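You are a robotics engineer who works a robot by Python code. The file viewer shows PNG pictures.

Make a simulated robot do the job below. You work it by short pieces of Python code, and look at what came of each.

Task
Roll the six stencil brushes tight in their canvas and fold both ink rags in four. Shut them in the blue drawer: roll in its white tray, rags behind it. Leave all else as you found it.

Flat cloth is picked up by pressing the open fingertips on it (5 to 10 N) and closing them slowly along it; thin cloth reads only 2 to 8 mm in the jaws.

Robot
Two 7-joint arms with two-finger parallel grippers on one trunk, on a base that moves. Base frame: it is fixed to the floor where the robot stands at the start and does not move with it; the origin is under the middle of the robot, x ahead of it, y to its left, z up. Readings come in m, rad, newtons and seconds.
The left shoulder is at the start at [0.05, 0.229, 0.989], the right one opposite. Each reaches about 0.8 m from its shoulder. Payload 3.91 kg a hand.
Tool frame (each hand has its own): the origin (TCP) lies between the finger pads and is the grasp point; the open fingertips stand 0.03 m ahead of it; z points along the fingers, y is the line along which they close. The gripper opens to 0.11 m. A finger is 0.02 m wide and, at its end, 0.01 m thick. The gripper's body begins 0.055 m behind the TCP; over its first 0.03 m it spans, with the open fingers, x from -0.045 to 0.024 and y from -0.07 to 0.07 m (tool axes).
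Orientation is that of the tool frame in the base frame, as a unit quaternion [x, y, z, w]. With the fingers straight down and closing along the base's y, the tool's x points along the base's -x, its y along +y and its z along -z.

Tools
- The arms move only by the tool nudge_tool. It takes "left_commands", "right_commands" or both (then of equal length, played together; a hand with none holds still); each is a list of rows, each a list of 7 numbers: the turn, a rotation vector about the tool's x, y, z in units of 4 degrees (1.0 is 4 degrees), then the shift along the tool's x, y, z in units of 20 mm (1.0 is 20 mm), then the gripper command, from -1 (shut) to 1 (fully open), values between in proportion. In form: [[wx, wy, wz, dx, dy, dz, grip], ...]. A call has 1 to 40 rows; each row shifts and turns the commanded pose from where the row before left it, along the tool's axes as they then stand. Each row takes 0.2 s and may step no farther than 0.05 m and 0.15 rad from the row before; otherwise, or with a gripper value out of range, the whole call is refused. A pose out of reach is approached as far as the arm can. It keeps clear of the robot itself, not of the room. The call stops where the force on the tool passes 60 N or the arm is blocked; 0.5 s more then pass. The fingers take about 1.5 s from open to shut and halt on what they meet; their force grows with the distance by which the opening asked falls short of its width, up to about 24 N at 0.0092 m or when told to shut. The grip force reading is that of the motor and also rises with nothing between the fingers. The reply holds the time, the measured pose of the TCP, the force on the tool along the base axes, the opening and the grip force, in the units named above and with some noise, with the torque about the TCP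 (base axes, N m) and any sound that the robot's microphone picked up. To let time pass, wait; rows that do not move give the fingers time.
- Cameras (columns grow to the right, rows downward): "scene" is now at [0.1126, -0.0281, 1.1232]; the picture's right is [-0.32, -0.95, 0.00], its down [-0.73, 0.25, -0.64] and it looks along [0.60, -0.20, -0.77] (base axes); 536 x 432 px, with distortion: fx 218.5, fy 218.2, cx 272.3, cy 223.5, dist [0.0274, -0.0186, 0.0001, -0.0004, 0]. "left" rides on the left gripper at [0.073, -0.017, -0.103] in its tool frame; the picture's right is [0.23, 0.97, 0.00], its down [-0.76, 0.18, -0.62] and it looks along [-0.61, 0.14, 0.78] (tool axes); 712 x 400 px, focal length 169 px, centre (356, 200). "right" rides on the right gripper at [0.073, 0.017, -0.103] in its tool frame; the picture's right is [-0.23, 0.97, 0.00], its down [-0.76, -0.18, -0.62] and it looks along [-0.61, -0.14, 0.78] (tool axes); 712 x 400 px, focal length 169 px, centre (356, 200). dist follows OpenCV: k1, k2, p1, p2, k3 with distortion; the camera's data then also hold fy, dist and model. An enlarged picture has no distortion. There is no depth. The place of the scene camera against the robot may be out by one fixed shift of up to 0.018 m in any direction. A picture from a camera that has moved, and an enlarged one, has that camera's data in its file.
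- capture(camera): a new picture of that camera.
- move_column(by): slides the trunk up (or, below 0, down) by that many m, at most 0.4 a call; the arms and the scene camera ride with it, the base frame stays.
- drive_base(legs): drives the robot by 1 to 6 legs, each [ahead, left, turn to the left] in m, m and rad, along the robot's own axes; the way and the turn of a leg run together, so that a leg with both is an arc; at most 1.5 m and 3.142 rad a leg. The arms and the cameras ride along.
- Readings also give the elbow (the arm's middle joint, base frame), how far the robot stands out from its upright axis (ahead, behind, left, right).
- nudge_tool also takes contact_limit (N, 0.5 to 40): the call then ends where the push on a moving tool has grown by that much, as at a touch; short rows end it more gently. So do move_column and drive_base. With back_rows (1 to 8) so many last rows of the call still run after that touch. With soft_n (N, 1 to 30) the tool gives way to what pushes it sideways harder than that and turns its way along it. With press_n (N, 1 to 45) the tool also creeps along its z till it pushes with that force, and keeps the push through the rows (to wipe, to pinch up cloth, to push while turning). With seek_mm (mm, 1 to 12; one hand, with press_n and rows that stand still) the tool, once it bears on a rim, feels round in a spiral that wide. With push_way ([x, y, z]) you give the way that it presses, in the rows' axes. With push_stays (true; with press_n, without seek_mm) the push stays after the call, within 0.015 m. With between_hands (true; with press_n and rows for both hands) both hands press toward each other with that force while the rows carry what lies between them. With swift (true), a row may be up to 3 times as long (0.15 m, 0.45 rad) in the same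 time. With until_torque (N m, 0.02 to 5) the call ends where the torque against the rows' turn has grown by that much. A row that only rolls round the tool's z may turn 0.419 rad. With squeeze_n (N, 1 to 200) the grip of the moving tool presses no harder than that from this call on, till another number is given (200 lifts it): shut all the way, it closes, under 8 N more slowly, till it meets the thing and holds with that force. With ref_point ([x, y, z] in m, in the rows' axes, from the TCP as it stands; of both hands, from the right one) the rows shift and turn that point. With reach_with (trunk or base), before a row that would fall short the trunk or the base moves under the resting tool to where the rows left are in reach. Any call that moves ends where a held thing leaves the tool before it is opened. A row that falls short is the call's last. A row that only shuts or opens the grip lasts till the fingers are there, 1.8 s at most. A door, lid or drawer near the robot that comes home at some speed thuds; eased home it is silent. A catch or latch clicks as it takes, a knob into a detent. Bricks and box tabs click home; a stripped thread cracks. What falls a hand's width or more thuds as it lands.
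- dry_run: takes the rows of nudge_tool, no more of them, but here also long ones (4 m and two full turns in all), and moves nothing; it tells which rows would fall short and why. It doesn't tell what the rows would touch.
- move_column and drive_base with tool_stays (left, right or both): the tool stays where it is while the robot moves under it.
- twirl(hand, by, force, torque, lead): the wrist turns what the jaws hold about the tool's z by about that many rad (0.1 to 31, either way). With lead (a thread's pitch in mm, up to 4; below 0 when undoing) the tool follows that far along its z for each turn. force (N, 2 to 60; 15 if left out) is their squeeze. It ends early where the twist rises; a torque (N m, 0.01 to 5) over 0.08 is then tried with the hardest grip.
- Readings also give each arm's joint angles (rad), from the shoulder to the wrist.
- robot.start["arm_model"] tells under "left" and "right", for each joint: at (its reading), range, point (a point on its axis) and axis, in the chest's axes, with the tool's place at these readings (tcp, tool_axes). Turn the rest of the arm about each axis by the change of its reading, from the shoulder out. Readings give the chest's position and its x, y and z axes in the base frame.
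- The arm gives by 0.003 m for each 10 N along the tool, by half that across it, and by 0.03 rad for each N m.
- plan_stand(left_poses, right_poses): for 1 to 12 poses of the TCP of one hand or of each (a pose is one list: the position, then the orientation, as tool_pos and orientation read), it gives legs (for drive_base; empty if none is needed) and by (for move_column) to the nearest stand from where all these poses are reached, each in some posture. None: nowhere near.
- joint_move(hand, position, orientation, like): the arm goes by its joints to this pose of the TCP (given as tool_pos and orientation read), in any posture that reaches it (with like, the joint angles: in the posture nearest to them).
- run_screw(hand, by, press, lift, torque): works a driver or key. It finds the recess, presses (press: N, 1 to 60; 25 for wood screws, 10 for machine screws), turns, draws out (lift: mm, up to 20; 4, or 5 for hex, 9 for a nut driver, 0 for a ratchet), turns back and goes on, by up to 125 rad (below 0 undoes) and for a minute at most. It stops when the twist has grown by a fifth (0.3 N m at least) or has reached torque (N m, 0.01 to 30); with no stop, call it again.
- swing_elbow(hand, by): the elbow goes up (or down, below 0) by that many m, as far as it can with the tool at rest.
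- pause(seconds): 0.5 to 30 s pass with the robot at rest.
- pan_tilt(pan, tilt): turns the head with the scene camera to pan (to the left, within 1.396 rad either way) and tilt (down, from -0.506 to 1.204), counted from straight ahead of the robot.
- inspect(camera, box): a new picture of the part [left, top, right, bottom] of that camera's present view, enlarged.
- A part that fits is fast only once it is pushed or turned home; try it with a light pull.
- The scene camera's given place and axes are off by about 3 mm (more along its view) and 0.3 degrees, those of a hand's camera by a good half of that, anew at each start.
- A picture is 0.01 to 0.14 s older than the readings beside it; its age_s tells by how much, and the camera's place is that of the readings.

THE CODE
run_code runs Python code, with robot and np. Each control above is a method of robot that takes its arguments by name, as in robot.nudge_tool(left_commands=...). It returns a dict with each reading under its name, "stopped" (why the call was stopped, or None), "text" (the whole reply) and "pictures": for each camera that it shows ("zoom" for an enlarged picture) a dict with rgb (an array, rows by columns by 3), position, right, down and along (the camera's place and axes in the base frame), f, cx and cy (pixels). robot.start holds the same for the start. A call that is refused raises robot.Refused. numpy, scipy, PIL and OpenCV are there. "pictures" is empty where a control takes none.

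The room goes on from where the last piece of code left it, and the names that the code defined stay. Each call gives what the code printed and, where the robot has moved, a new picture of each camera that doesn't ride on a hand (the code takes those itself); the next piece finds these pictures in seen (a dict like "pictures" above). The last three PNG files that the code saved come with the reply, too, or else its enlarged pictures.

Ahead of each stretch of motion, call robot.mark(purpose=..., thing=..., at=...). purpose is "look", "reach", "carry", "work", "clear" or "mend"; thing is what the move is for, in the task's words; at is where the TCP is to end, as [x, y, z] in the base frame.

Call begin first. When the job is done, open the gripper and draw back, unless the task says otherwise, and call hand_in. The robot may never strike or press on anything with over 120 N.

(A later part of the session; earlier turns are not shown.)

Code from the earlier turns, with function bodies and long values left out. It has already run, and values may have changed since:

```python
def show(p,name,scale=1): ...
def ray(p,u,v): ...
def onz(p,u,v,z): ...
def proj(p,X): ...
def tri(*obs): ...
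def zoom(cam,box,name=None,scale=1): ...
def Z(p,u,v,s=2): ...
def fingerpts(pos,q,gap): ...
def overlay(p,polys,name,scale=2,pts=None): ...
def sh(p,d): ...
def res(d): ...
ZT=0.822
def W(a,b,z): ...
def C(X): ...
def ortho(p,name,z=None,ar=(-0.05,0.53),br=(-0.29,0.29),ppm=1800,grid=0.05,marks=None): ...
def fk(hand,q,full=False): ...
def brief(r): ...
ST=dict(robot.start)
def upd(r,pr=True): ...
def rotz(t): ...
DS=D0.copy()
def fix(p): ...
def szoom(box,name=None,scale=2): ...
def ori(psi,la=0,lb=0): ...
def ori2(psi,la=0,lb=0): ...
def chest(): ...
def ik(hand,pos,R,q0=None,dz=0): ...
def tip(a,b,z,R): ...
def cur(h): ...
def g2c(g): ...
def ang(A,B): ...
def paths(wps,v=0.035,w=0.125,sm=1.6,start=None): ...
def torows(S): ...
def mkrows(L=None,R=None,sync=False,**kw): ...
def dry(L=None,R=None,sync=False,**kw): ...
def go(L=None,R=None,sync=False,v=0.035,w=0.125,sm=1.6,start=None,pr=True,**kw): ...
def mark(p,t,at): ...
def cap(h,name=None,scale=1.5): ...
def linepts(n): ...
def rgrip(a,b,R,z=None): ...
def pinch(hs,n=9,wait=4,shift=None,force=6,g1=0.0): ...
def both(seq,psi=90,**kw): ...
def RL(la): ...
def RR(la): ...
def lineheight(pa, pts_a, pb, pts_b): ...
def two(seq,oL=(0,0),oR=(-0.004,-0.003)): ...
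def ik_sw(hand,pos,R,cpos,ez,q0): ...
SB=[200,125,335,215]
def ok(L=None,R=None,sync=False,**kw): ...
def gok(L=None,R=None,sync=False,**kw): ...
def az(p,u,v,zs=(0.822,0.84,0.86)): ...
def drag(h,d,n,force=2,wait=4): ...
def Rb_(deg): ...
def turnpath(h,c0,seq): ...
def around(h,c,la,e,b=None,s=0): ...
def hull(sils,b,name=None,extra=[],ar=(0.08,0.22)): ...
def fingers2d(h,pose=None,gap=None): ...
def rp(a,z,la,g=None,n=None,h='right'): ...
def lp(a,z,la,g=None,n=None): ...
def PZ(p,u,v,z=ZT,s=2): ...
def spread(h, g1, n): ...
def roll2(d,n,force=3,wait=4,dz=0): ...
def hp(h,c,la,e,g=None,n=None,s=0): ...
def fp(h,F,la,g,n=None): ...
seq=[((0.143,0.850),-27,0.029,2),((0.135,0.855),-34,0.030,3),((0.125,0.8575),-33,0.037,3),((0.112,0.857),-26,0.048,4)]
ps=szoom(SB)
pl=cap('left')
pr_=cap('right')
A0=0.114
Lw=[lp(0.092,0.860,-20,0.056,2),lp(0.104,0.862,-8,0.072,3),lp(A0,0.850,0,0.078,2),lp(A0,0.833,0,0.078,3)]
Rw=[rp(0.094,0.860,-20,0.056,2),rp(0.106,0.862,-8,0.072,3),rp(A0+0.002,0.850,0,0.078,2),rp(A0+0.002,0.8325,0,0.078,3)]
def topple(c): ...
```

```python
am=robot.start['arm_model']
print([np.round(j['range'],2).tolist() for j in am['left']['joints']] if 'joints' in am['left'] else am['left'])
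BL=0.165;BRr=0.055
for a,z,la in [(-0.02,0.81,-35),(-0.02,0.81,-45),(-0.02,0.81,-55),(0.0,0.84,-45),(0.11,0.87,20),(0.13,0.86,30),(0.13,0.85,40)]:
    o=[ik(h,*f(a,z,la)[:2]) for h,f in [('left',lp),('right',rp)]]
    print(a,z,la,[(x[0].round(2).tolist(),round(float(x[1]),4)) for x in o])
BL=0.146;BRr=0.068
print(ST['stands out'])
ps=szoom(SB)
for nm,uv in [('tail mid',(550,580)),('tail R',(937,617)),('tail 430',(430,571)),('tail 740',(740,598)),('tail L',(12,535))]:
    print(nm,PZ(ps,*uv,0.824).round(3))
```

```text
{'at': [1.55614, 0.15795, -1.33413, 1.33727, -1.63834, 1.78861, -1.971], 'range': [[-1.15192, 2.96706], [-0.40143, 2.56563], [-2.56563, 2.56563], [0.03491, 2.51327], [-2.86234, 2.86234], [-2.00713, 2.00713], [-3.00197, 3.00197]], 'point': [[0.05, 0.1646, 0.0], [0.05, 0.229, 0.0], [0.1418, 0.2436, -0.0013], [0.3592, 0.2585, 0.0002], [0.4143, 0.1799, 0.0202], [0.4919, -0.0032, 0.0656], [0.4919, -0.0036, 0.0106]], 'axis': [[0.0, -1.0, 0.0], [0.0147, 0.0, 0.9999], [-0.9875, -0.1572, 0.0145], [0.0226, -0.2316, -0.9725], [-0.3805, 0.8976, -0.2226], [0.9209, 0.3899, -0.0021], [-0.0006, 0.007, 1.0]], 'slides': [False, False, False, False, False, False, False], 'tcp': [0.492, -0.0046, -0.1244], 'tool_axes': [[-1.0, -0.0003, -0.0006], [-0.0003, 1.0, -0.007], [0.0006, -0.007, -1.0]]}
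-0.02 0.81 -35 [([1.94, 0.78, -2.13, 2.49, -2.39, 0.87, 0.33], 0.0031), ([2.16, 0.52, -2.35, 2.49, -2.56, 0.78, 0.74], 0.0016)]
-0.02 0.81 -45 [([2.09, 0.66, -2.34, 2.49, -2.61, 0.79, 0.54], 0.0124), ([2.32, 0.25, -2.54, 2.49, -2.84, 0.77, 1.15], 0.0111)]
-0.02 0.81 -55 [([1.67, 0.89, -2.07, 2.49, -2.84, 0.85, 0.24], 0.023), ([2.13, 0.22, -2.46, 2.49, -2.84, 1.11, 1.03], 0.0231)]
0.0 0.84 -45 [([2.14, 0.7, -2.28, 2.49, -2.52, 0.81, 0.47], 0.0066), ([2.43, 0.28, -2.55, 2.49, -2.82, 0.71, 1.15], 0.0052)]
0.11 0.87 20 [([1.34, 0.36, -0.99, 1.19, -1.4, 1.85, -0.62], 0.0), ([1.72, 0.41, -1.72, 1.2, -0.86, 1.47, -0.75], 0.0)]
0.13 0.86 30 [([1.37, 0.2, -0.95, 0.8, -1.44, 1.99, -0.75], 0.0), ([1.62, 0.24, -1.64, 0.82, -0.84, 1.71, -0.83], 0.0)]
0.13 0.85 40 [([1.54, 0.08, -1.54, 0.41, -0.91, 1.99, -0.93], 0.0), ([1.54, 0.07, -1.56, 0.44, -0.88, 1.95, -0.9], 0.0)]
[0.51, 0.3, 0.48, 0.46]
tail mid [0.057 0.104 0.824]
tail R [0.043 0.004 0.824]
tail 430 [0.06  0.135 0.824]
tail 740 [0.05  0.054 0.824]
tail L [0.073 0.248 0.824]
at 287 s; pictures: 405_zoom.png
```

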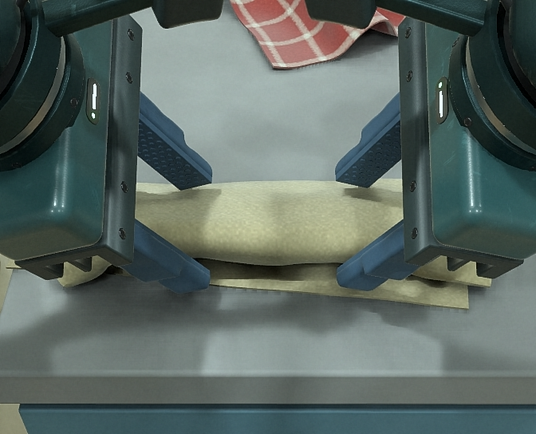

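```python
BL=0.165;BRr=0.055
for sh in (0.05,0.07,0.09):
  print(sh)
  for a,z,la in [(-0.03,0.81,-45),(-0.03,0.81,-55),(0.11,0.87,20),(0.13,0.85,20),(0.13,0.85,30)]:
    o=[ik(h,*f(a+sh,z,la)[:2]) for h,f in [('left',lp),('right',rp)]]
    print(' ',a,z,la,[(x[0].round(2).tolist(),round(float(x[1]),4)) for x in o])
BL=0.146;BRr=0.068
print(ST['robot x, y, heading'],C(np.array(ST['chest position'])))
```

```text
0.05
  -0.03 0.81 -45 [([0.95, 0.86, -1.23, 2.46, -2.63, 1.24, -0.21], 0.0), ([1.71, 0.73, -2.02, 2.45, -2.72, 1.05, 0.38], 0.0)]
  -0.03 0.81 -55 [([0.41, 0.69, -0.79, 2.49, -2.84, 1.27, -0.62], 0.001), ([0.88, 0.79, -1.27, 2.47, -2.84, 1.26, -0.23], 0.0018)]
  0.11 0.87 20 [([1.42, 0.2, -0.97, 0.81, -1.51, 1.9, -0.84], 0.0), ([1.67, 0.25, -1.65, 0.82, -0.91, 1.62, -0.9], 0.0)]
  0.13 0.85 20 [([1.44, 0.12, -0.96, 0.59, -1.58, 1.88, -0.98], 0.0), ([1.62, 0.15, -1.63, 0.61, -0.96, 1.67, -1.0], 0.0)]
  0.13 0.85 30 [([1.55, -0.06, -0.96, 0.13, -1.61, 1.94, -1.15], 0.0037), ([1.57, -0.08, -1.4, 0.13, -1.16, 1.89, -1.12], 0.0033)]
0.07
  -0.03 0.81 -45 [([0.97, 0.84, -1.22, 2.39, -2.6, 1.2, -0.25], 0.0), ([1.72, 0.73, -2.02, 2.38, -2.69, 0.99, 0.34], 0.0)]
  -0.03 0.81 -55 [([0.47, 0.69, -0.82, 2.43, -2.84, 1.24, -0.6], 0.0005), ([0.8, 0.76, -1.17, 2.41, -2.84, 1.23, -0.32], 0.0012)]
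  0.11 0.87 20 [([1.48, 0.11, -0.95, 0.57, -1.58, 1.91, -0.97], 0.0), ([1.65, 0.14, -1.62, 0.6, -0.95, 1.7, -0.99], 0.0)]
  0.13 0.85 20 [([1.57, -0.07, -0.91, 0.13, -1.72, 1.86, -1.23], 0.0009), ([1.6, -0.08, -1.51, 0.13, -1.11, 1.8, -1.2], 0.0006)]
  0.13 0.85 30 [([1.56, -0.05, -1.1, 0.13, -1.48, 1.85, -1.15], 0.0083), ([1.58, -0.07, -1.43, 0.13, -1.14, 1.82, -1.13], 0.0078)]
0.09
  -0.03 0.81 -45 [([0.99, 0.83, -1.21, 2.33, -2.56, 1.16, -0.29], 0.0), ([1.73, 0.73, -2.01, 2.31, -2.65, 0.93, 0.3], 0.0)]
  -0.03 0.81 -55 [([0.64, 0.76, -0.97, 2.37, -2.84, 1.17, -0.47], 0.0), ([0.77, 0.74, -1.12, 2.35, -2.84, 1.19, -0.37], 0.0007)]
  0.11 0.87 20 [([1.6, -0.07, -0.92, 0.13, -1.7, 1.88, -1.21], 0.0012), ([1.63, -0.08, -1.49, 0.13, -1.12, 1.83, -1.19], 0.0008)]
  0.13 0.85 20 [([1.58, -0.05, -1.07, 0.13, -1.56, 1.77, -1.23], 0.0054), ([1.6, -0.08, -1.45, 0.13, -1.18, 1.73, -1.21], 0.005)]
  0.13 0.85 30 [([1.58, -0.04, -1.26, 0.13, -1.32, 1.77, -1.16], 0.0126), ([1.58, -0.06, -1.45, 0.13, -1.12, 1.74, -1.14], 0.0122)]
[0.1245, 0.0945, -0.405] [-0.3921  0.0994  1.0167]
at 287 s; pictures: none, as the robot has not moved
```

```python
mark('reach','canvas: the hem of the tail',tip(0.07,0.105,0.829,RL(-5)))
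gok(L=[lp(0.084,0.862,-20,0.040,2),lp(0.100,0.872,-5,0.008,4)],R=[rp(0.086,0.862,-20,0.040,2),rp(0.100,0.872,-5,0.008,4)],sync=True)
r=robot.drive_base(legs=[[-0.06,0,0]]);upd(r,False)
print(r['stopped'],C(np.array(ST['chest position'])))
Lw=[lp(0.050,0.840,-5,0.001,3),lp(0.056,0.832,-5,0.001,2),lp(0.075,0.8315,-5,0.001,3)]
Rw=[rp(0.046,0.840,-5,0.001,3),rp(0.050,0.8315,-5,0.001,2),rp(0.064,0.831,-5,0.001,3)]
gok(L=Lw,R=Rw,sync=True)
SB=[205,105,330,190]
szoom(SB,'s.png');cap('left','l.png',2);cap('right','r.png',2)
```

```text
rows 8 t=289.4 stop None
  l tip [0.0998 0.1455 0.8721] err [-0.1 -0.5  0.1] 0.3deg F [-0.   0.1  0.1] gap 0.0168 gf 0.1 q [ 1.34  0.53 -1.08  1.67 -1.6   1.53 -0.52]
  r tip [0.0971 0.0686 0.8694] err [0.2 0.6 0.9] 0.2deg F [-0.7 -0.1  0.3] gap 0.0151 gf 0.2 q [ 1.97  0.54 -1.94  1.68 -1.07  0.97 -0.61]
   ["left joints allow a turn about the tool's z of: [2.443, -3.491]", "right joints allow a turn about the tool's z of: [4.014, -2.443]"]
None [-0.4514  0.0992  1.0163]
rows 10 t=292.9 stop None
  l tip [0.0743 0.146  0.8313] err [-0.5  0.  -0.2] 0.4deg F [-0.4  0.2  0.3] gap 0.0000 gf 7.5 q [ 1.29  0.49 -1.12  1.52 -1.65  1.47 -0.64]
  r tip [0.0608 0.0682 0.8276] err [-0.3  0.1  0.1] 0.2deg F [-0.9  0.   0.3] gap 0.0000 gf 0.0 q [ 1.87  0.5  -1.96  1.59 -1.11  0.93 -0.67]
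   ["left joints allow a turn about the tool's z of: [2.269, -3.665]", "right joints allow a turn about the tool's z of: [4.189, -2.443]"]
Traceback (most recent call last):
  File "code98", line 10, in <module>
    szoom(SB,'s.png');cap('left','l.png',2);cap('right','r.png',2)
    ~~~~~^^^^^^^^^^^^
  File "code10", line 5, in szoom
    z=fix(zoom('scene',box,name,scale));return z
  File "code10", line 3, in fix
    def fix(p): return sh(p,rotz(ST['robot x, y, heading'][2])@DS)
                       ~~^^^^^^^^^^^^^^^^^^^^^^^^^^^^^^^^^^^^^^^^^
TypeError: 'float' object is not callable
at 293 s; pictures: scene, s.png
```

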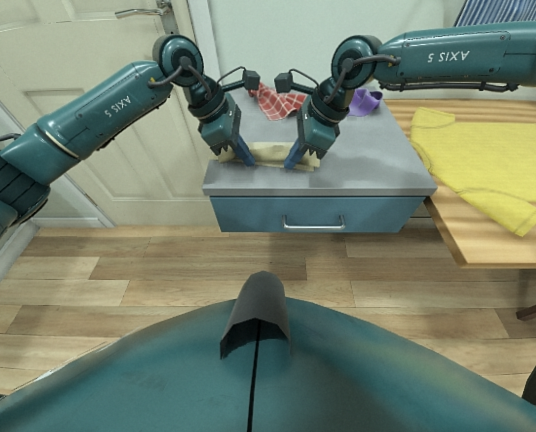

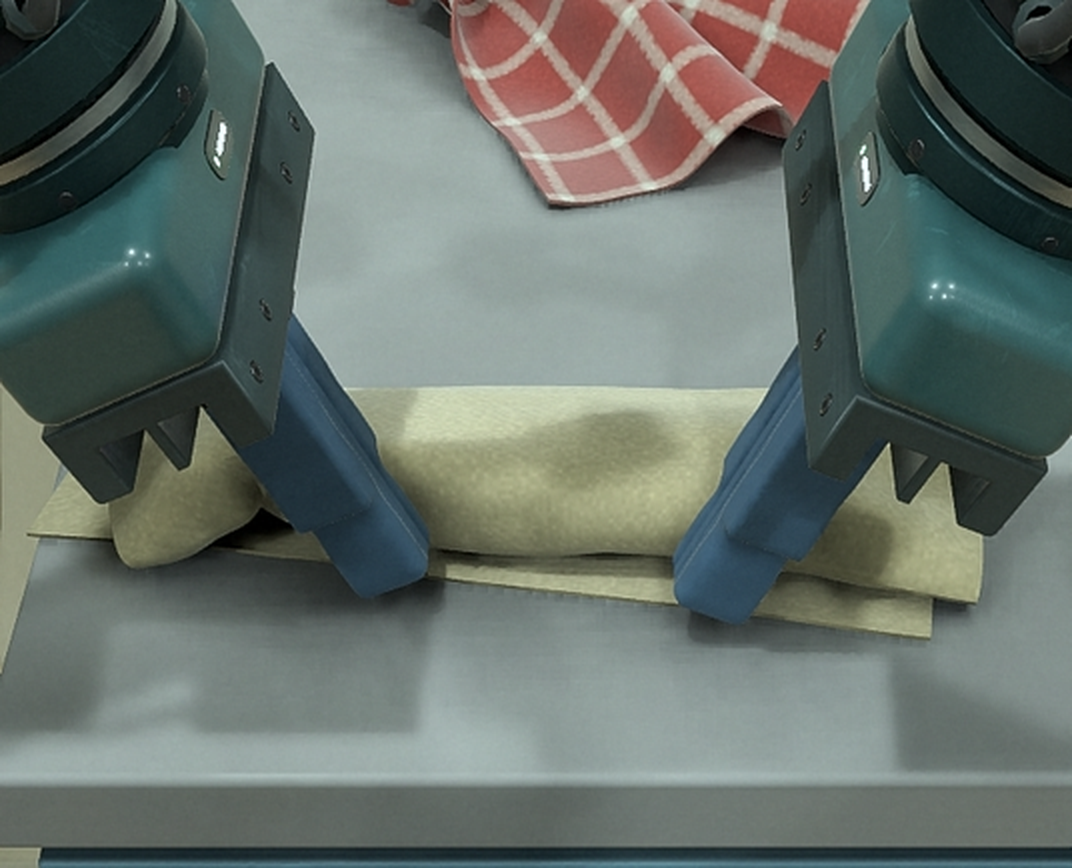

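```python
def sh(p,d):
    q=dict(p);q['position']=np.array(p['position'])+d;return q
print(DS)
ps=szoom(SB,'s.png')
for nm,uv,z in [('edge',(550,786),ZT),('red corner',(552,207),0.824),('tail mid',(550,592),0.824),('tail R',(931,638),0.824),('tail 430',(435,577),0.824),('tail 760',(760,615),0.824),('tail L',(28,535),0.824),('Ltip',(368,597),0.827),('Rtip',(735,623),0.827)]:
    print(nm,PZ(ps,*uv,z).round(3))
zoom('left',[290,20,450,200],'l.png',1.5);zoom('right',[280,30,440,210],'r.png',1.5)
```

```text
[ 0.0046 -0.0029 -0.0016]
edge [-0.002  0.104  0.822]
red corner [0.264 0.106 0.824]
tail mid [0.069 0.105 0.824]
tail R [0.05  0.006 0.824]
tail 430 [0.075 0.135 0.824]
tail 760 [0.059 0.049 0.824]
tail L [0.092 0.247 0.824]
Ltip [0.063 0.152 0.827]
Rtip [0.053 0.057 0.827]
at 293 s; pictures: s.png, l.png, r.png
```

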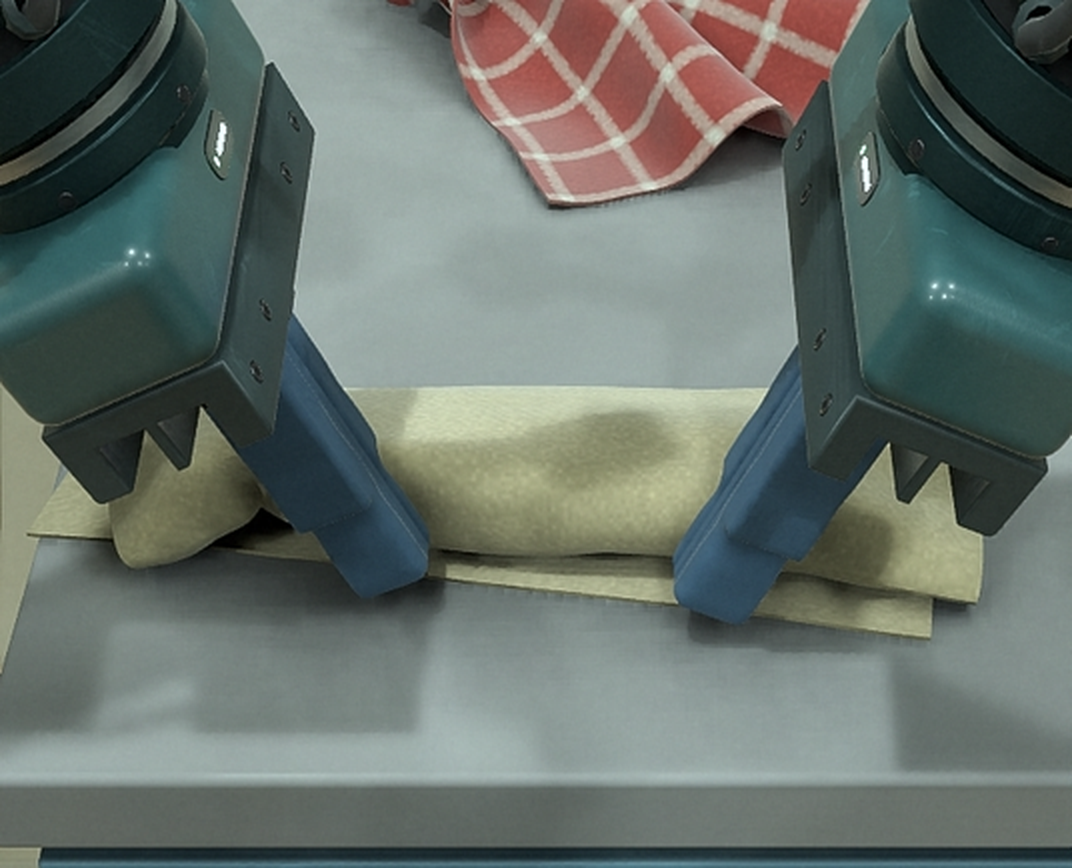

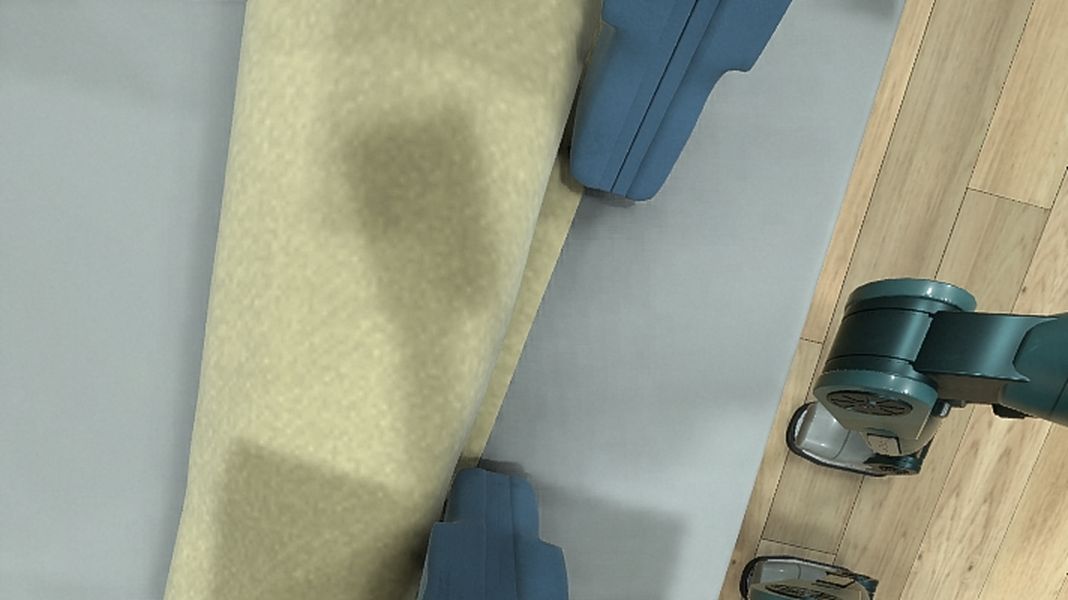

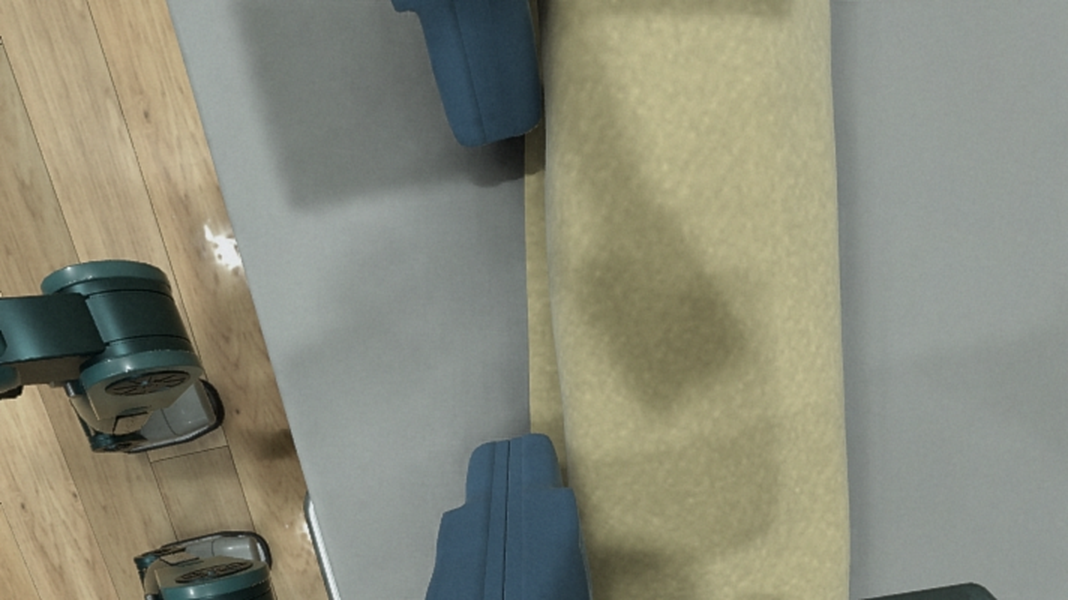

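```python
mark('work','canvas: pin the tail and tighten the roll',tip(0.08,0.068,0.829,RR(-3)))
gok(R=[rp(0.069,0.8295,-3,0.001,2)])
drag('right',[0,0,0],1,4,3)
gok(R=[spread('right',0.032,8)])
szoom(SB,'s.png');zoom('left',[270,20,450,200],'l.png',1.5);zoom('right',[280,30,460,210],'r.png',1.5)
```

```text
rows 4 t=293.9 stop None
  r tip [0.0662 0.0684 0.8258] err [ 0.1  0.4 -0.2] 0.1deg F [-0.9 -0.4  0.5] gap 0.0000 gf 0.0 q [ 1.85  0.48 -1.94  1.53 -1.07  0.97 -0.71]
   ["right joints allow a turn about the tool's z of: [4.189, -2.269]"]
None tip [0.0659 0.068  0.8232] F [-0.9 -0.6  4.6]
rows 10 t=297.4 stop None
  r tip [0.0797 0.0678 0.823 ] err [-1.3 -0.2 -1.1] 0.8deg F [-3.9 -0.5  5. ] gap 0.0315 gf 1.4 q [ 1.82  0.46 -1.92  1.45 -1.05  1.   -0.77]
   ["right joints allow a turn about the tool's z of: [4.189, -2.269]"]
at 297 s; pictures: scene, s.png, l.png, r.png
```

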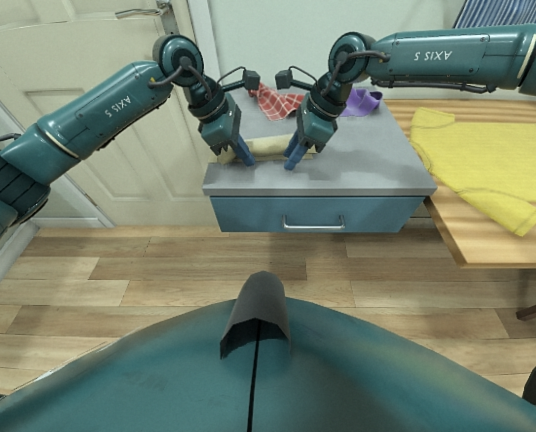

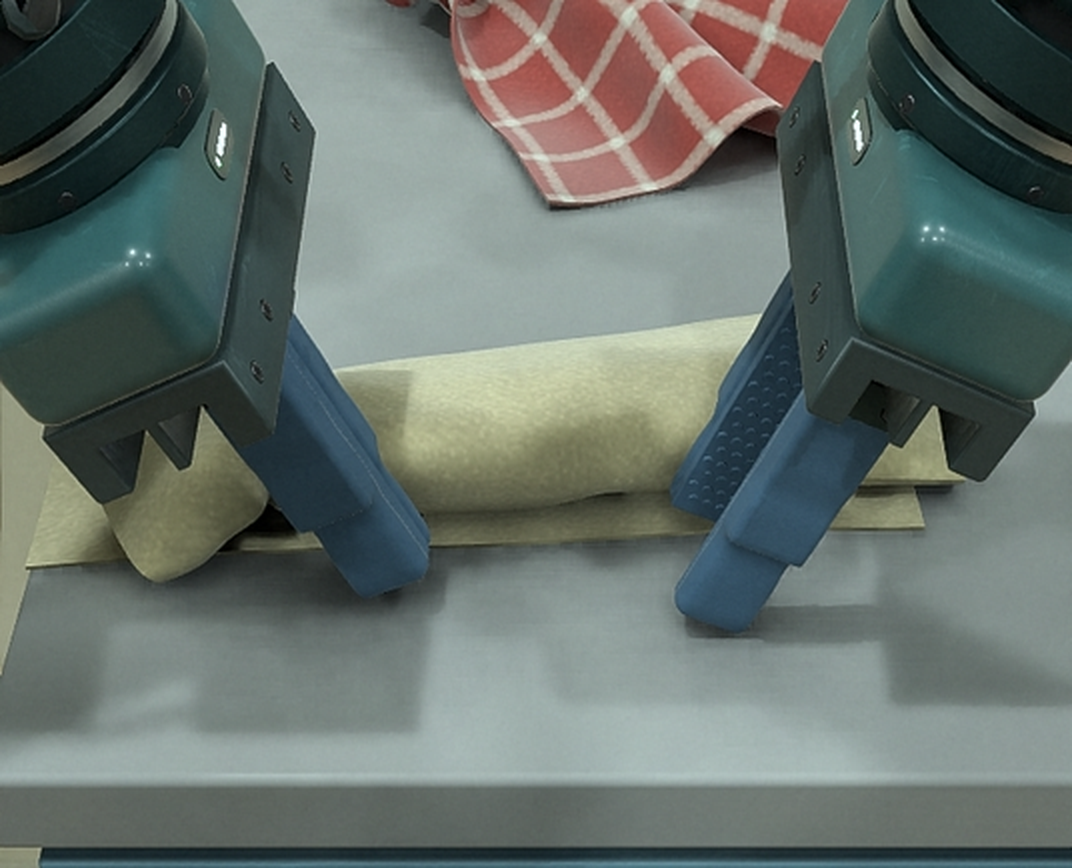

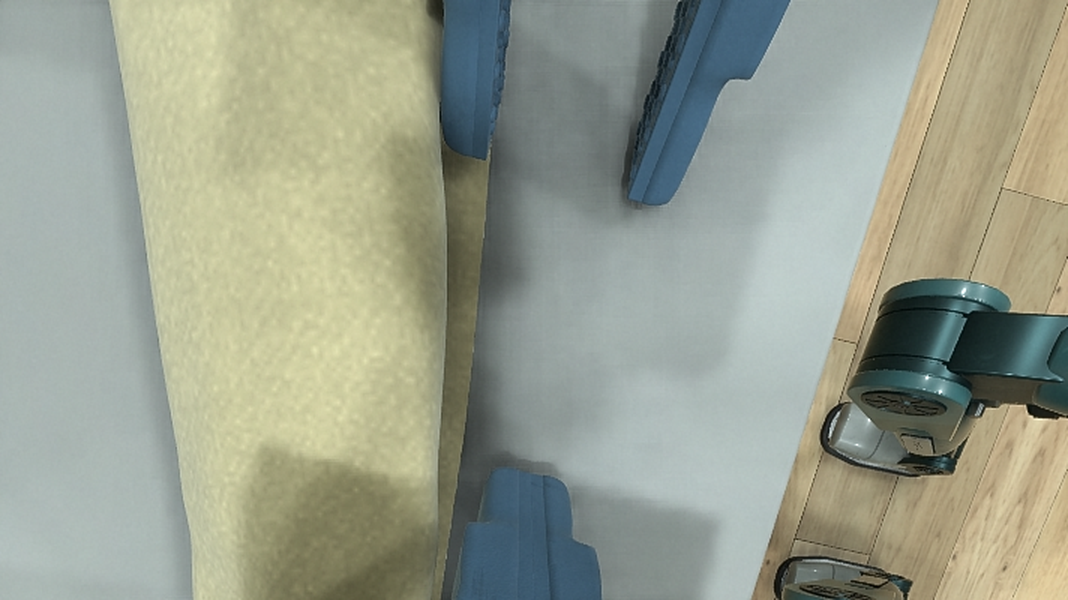

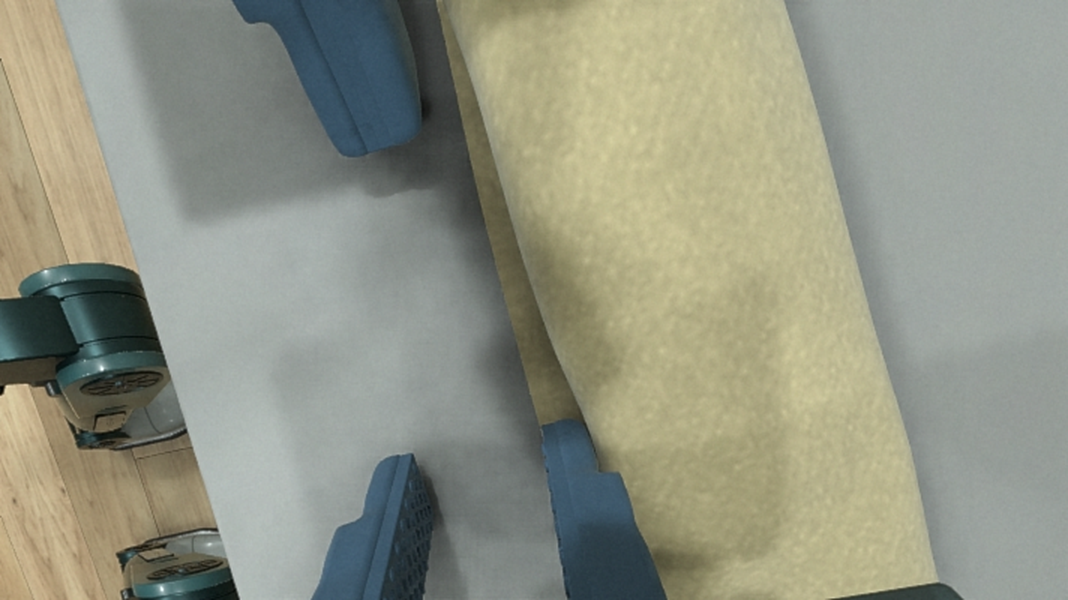

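```python
ps=szoom(SB);pl=cap('left');pr_=cap('right')
for nm,uv,z in [('tail mid',(550,543),0.824),('tail R',(925,528),0.824),('tail 430',(435,547),0.824),('tail L',(26,568),0.824),('front',(450,512),0.83),('rear',(400,360),0.838),('rear',(720,320),0.838)]:
    print(nm,PZ(ps,*uv,z).round(3))
mark('mend','canvas roll: squeeze it to bare the tail',tip(0.15,0.146,0.831,RL(0)))
gok(L=[lp(0.072,0.850,-5,0.02,2),lp(0.085,0.868,-3,0.05,2),lp(0.128,0.868,0,0.085,3),lp(0.133,0.852,0,0.088,2),lp(0.133,0.834,0,0.088,3)])
szoom(SB,'s.png');cap('left','l.png',2)
```

```text
tail mid [0.089 0.105 0.824]
tail R [0.096 0.002 0.824]
tail 430 [0.088 0.136 0.824]
tail L [0.078 0.245 0.824]
front [0.095 0.132 0.83 ]
rear [0.154 0.148 0.838]
rear [0.175 0.056 0.838]
rows 14 t=300.5 stop None
  l tip [0.1329 0.1462 0.8345] err [-0.2  0.1  0.5] 0.1deg F [ 0.4 -0.1  0.2] gap 0.0890 gf 0.0 q [ 1.38  0.32 -1.12  1.09 -1.59  1.53 -0.86]
   ["left joints allow a turn about the tool's z of: [2.094, -3.84]"]
at 301 s; pictures: scene, s.png, l.png
```

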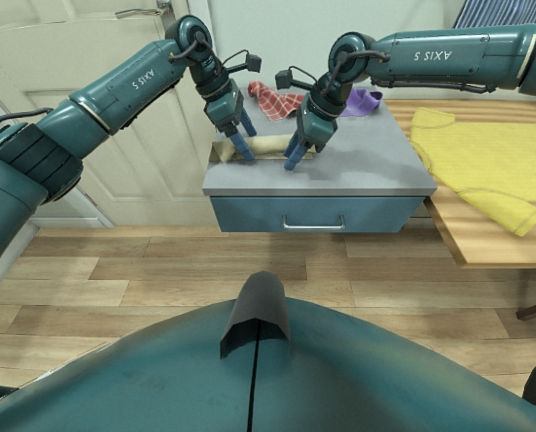

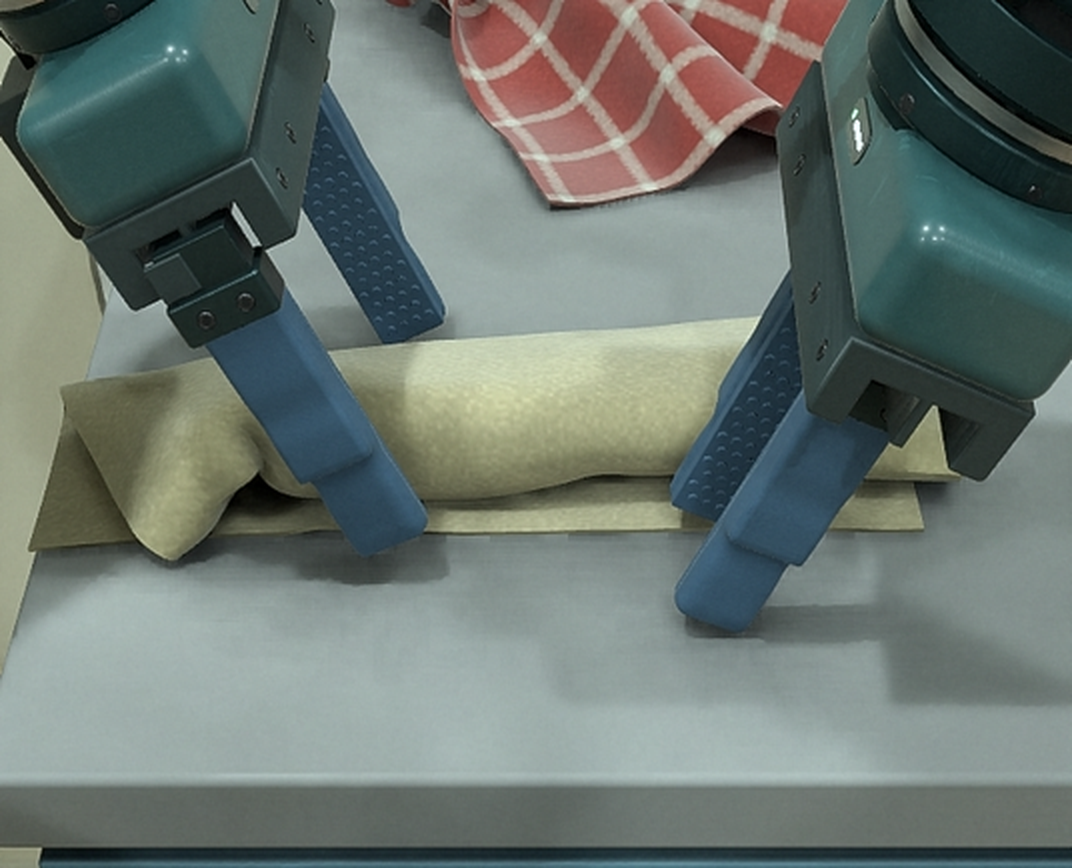

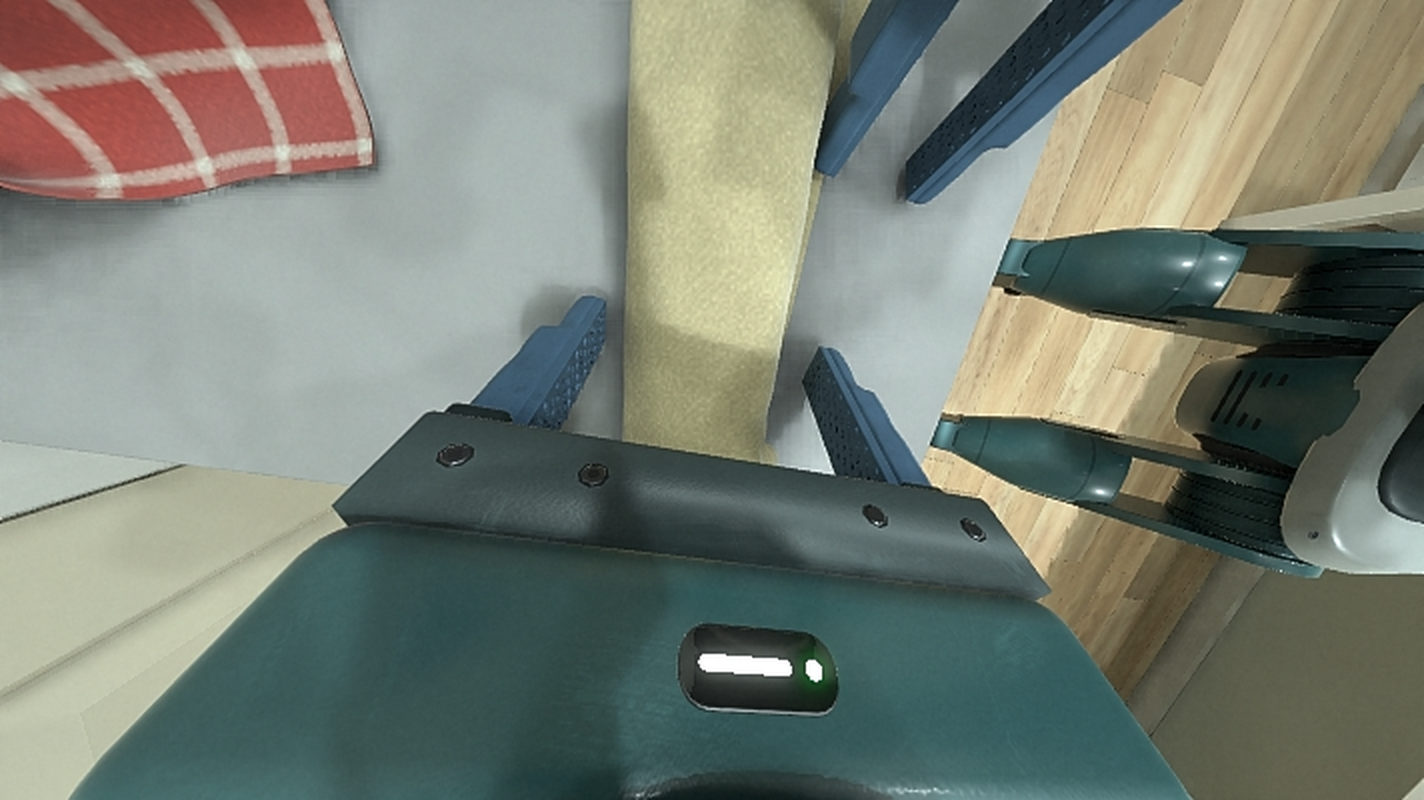

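```python
gok(L=[lp(0.152,0.8315,0,0.034,9)])
szoom(SB,'s.png');cap('left','l.png',2);cap('right','r.png',2)
```

```text
rows 11 t=306.4 stop None
  l tip [0.152  0.1462 0.8323] err [-0.2  0.3  0.7] 0.4deg F [0.4 0.2 2.8] gap 0.0378 gf 6.3 q [ 1.4   0.26 -1.13  0.95 -1.59  1.53 -0.93]
   ["left joints allow a turn about the tool's z of: [1.92, -3.84]"]
at 308 s; pictures: scene, s.png, l.png, r.png
```

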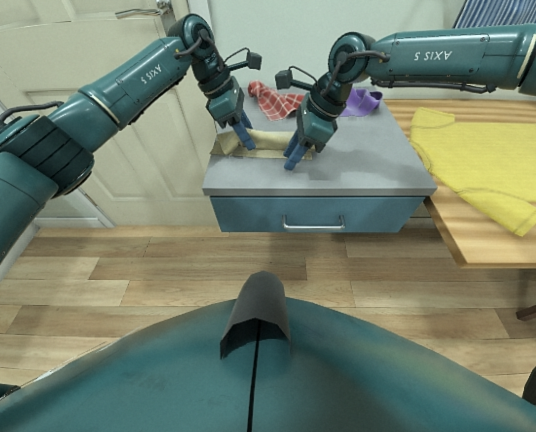

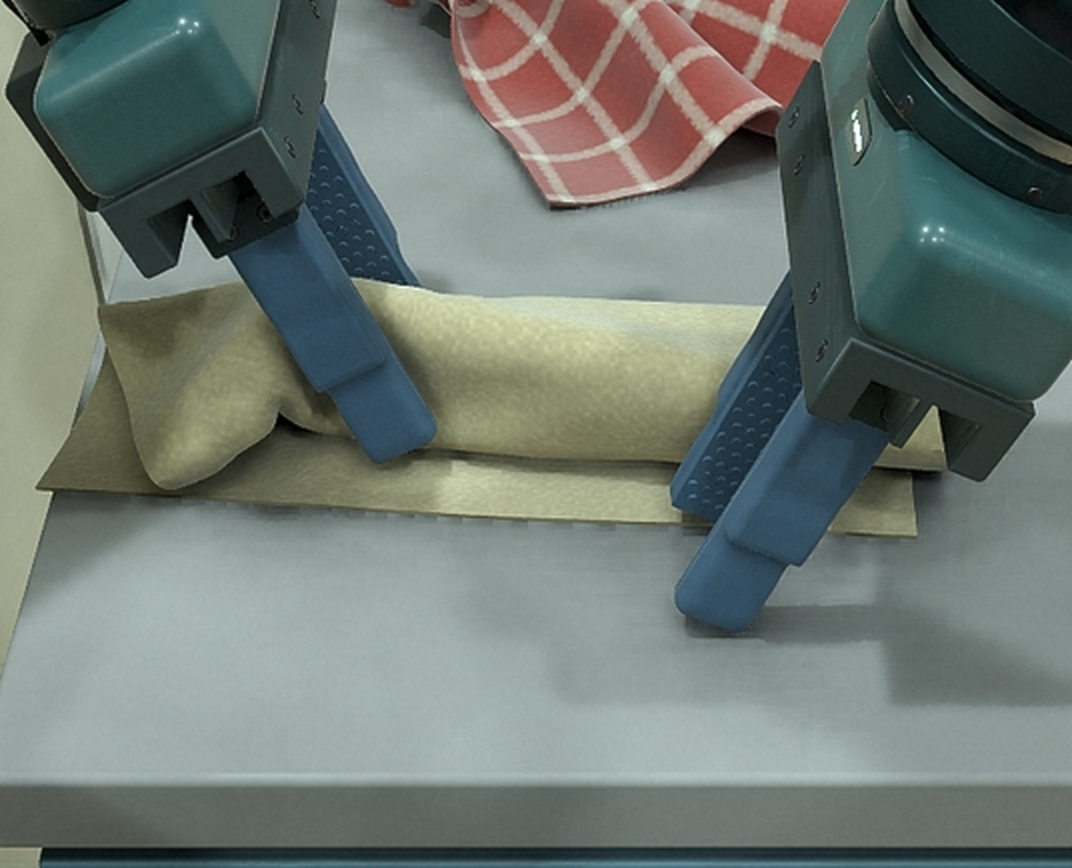

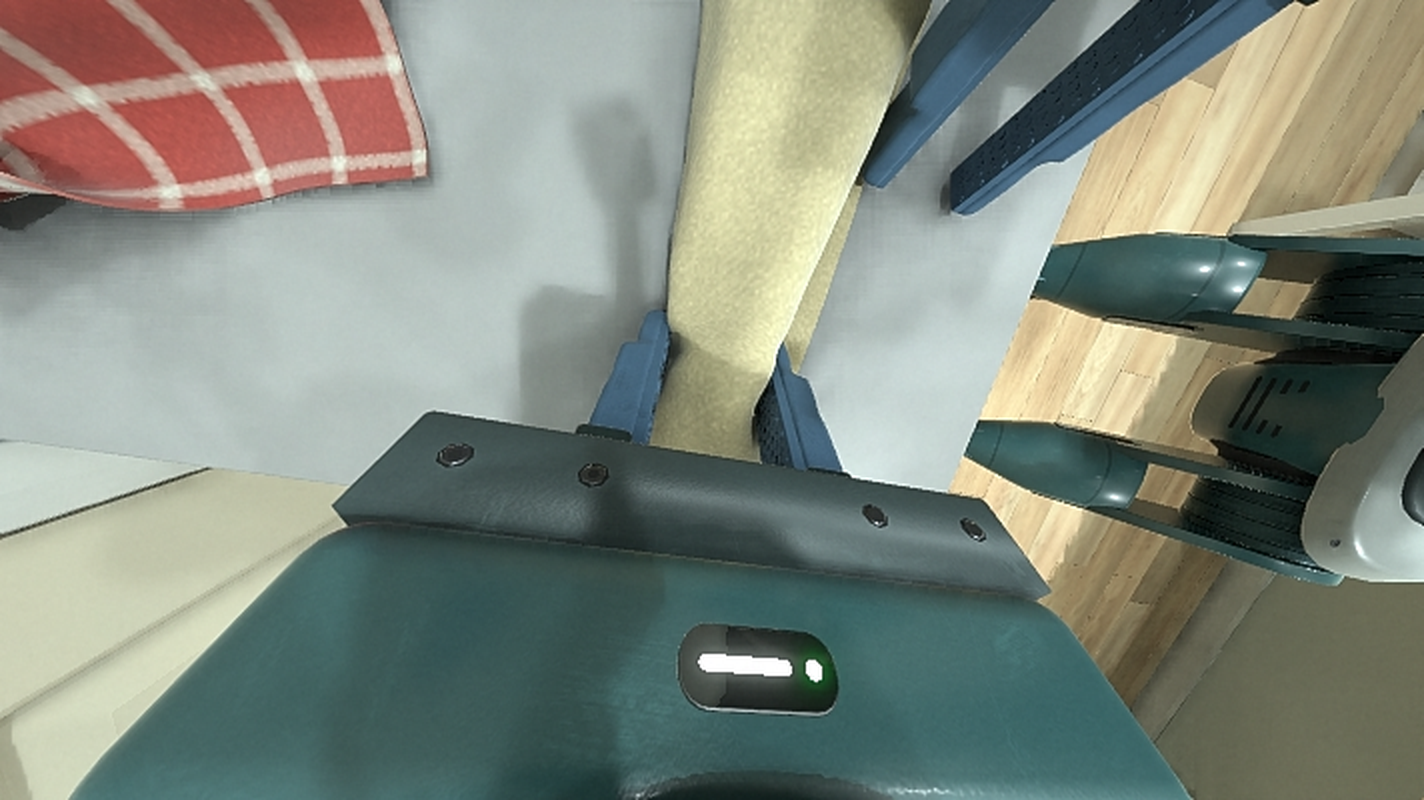

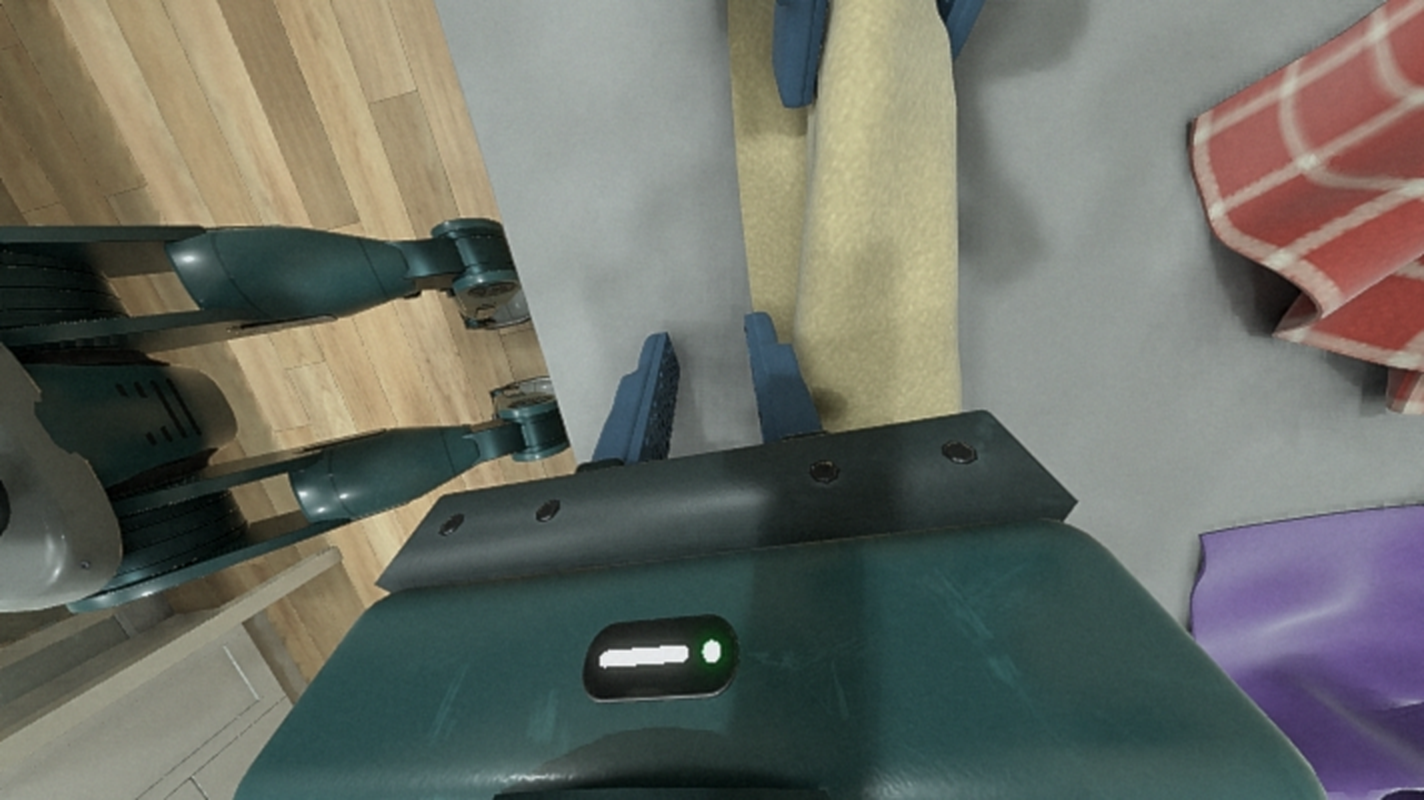

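```python
mark('work','canvas: pin the tail and tighten the roll',tip(0.114,0.068,0.829,RR(-7)))
gok(R=[rp(0.084,0.834,-4,0.028,2),rp(0.098,0.834,-7,0.001,4),rp(0.115,0.8305,-7,0.001,3)])
drag('right',[0,0,0],1,4,3)
gok(R=[spread('right',0.014,3)])
szoom(SB,'z.png')
mark('work','canvas: pin the tail and tighten the roll',tip(0.12,0.146,0.829,RL(-7)))
gok(L=[lp(0.152,0.835,0,0.050,3),lp(0.152,0.876,0,0.050,3),lp(0.112,0.878,-5,0.02,3),lp(0.106,0.858,-7,0.001,3),lp(0.112,0.836,-7,0.001,3),lp(0.117,0.8320,-7,0.001,2)])
szoom(SB,'s.png');cap('left','l.png',2)
```

```text
rows 11 t=310.6 stop stopped in row 11 (left hand): the held thing left the tool; the commanded pose is now the measured one
  r tip [0.1133 0.0683 0.8252] err [ 1.2  0.4 -1.8] 0.3deg F [-0.8 -0.   0.5] gap 0.0000 gf 0.2 q [ 1.8   0.42 -1.92  1.35 -1.09  0.98 -0.8 ]
   ["right joints allow a turn about the tool's z of: [4.189, -2.269]", 'stopped in row 11 (left hand): the held thing left the tool; the commanded pose is now the measured one']
None tip [0.1132 0.0685 0.8235] F [-1.1 -0.5  3.7]
rows 5 t=312.7 stop None
  r tip [0.1191 0.0681 0.8242] err [-0.3 -0.5 -0.1] 0.5deg F [-2.3 -0.1  5.2] gap 0.0132 gf 0.1 q [ 1.79  0.41 -1.91  1.32 -1.08  0.99 -0.83]
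   ["right joints allow a turn about the tool's z of: [4.189, -2.269]"]
rows 19 t=317.2 stop None
  l tip [0.117  0.1458 0.8322] err [ 0.1 -0.1  0.2] 0.2deg F [-0.3  0.3  0.5] gap 0.0103 gf 0.2 q [ 1.33  0.42 -1.14  1.34 -1.66  1.44 -0.76]
   ["left joints allow a turn about the tool's z of: [2.094, -3.84]"]
at 318 s; pictures: scene, z.png, s.png, l.png
```

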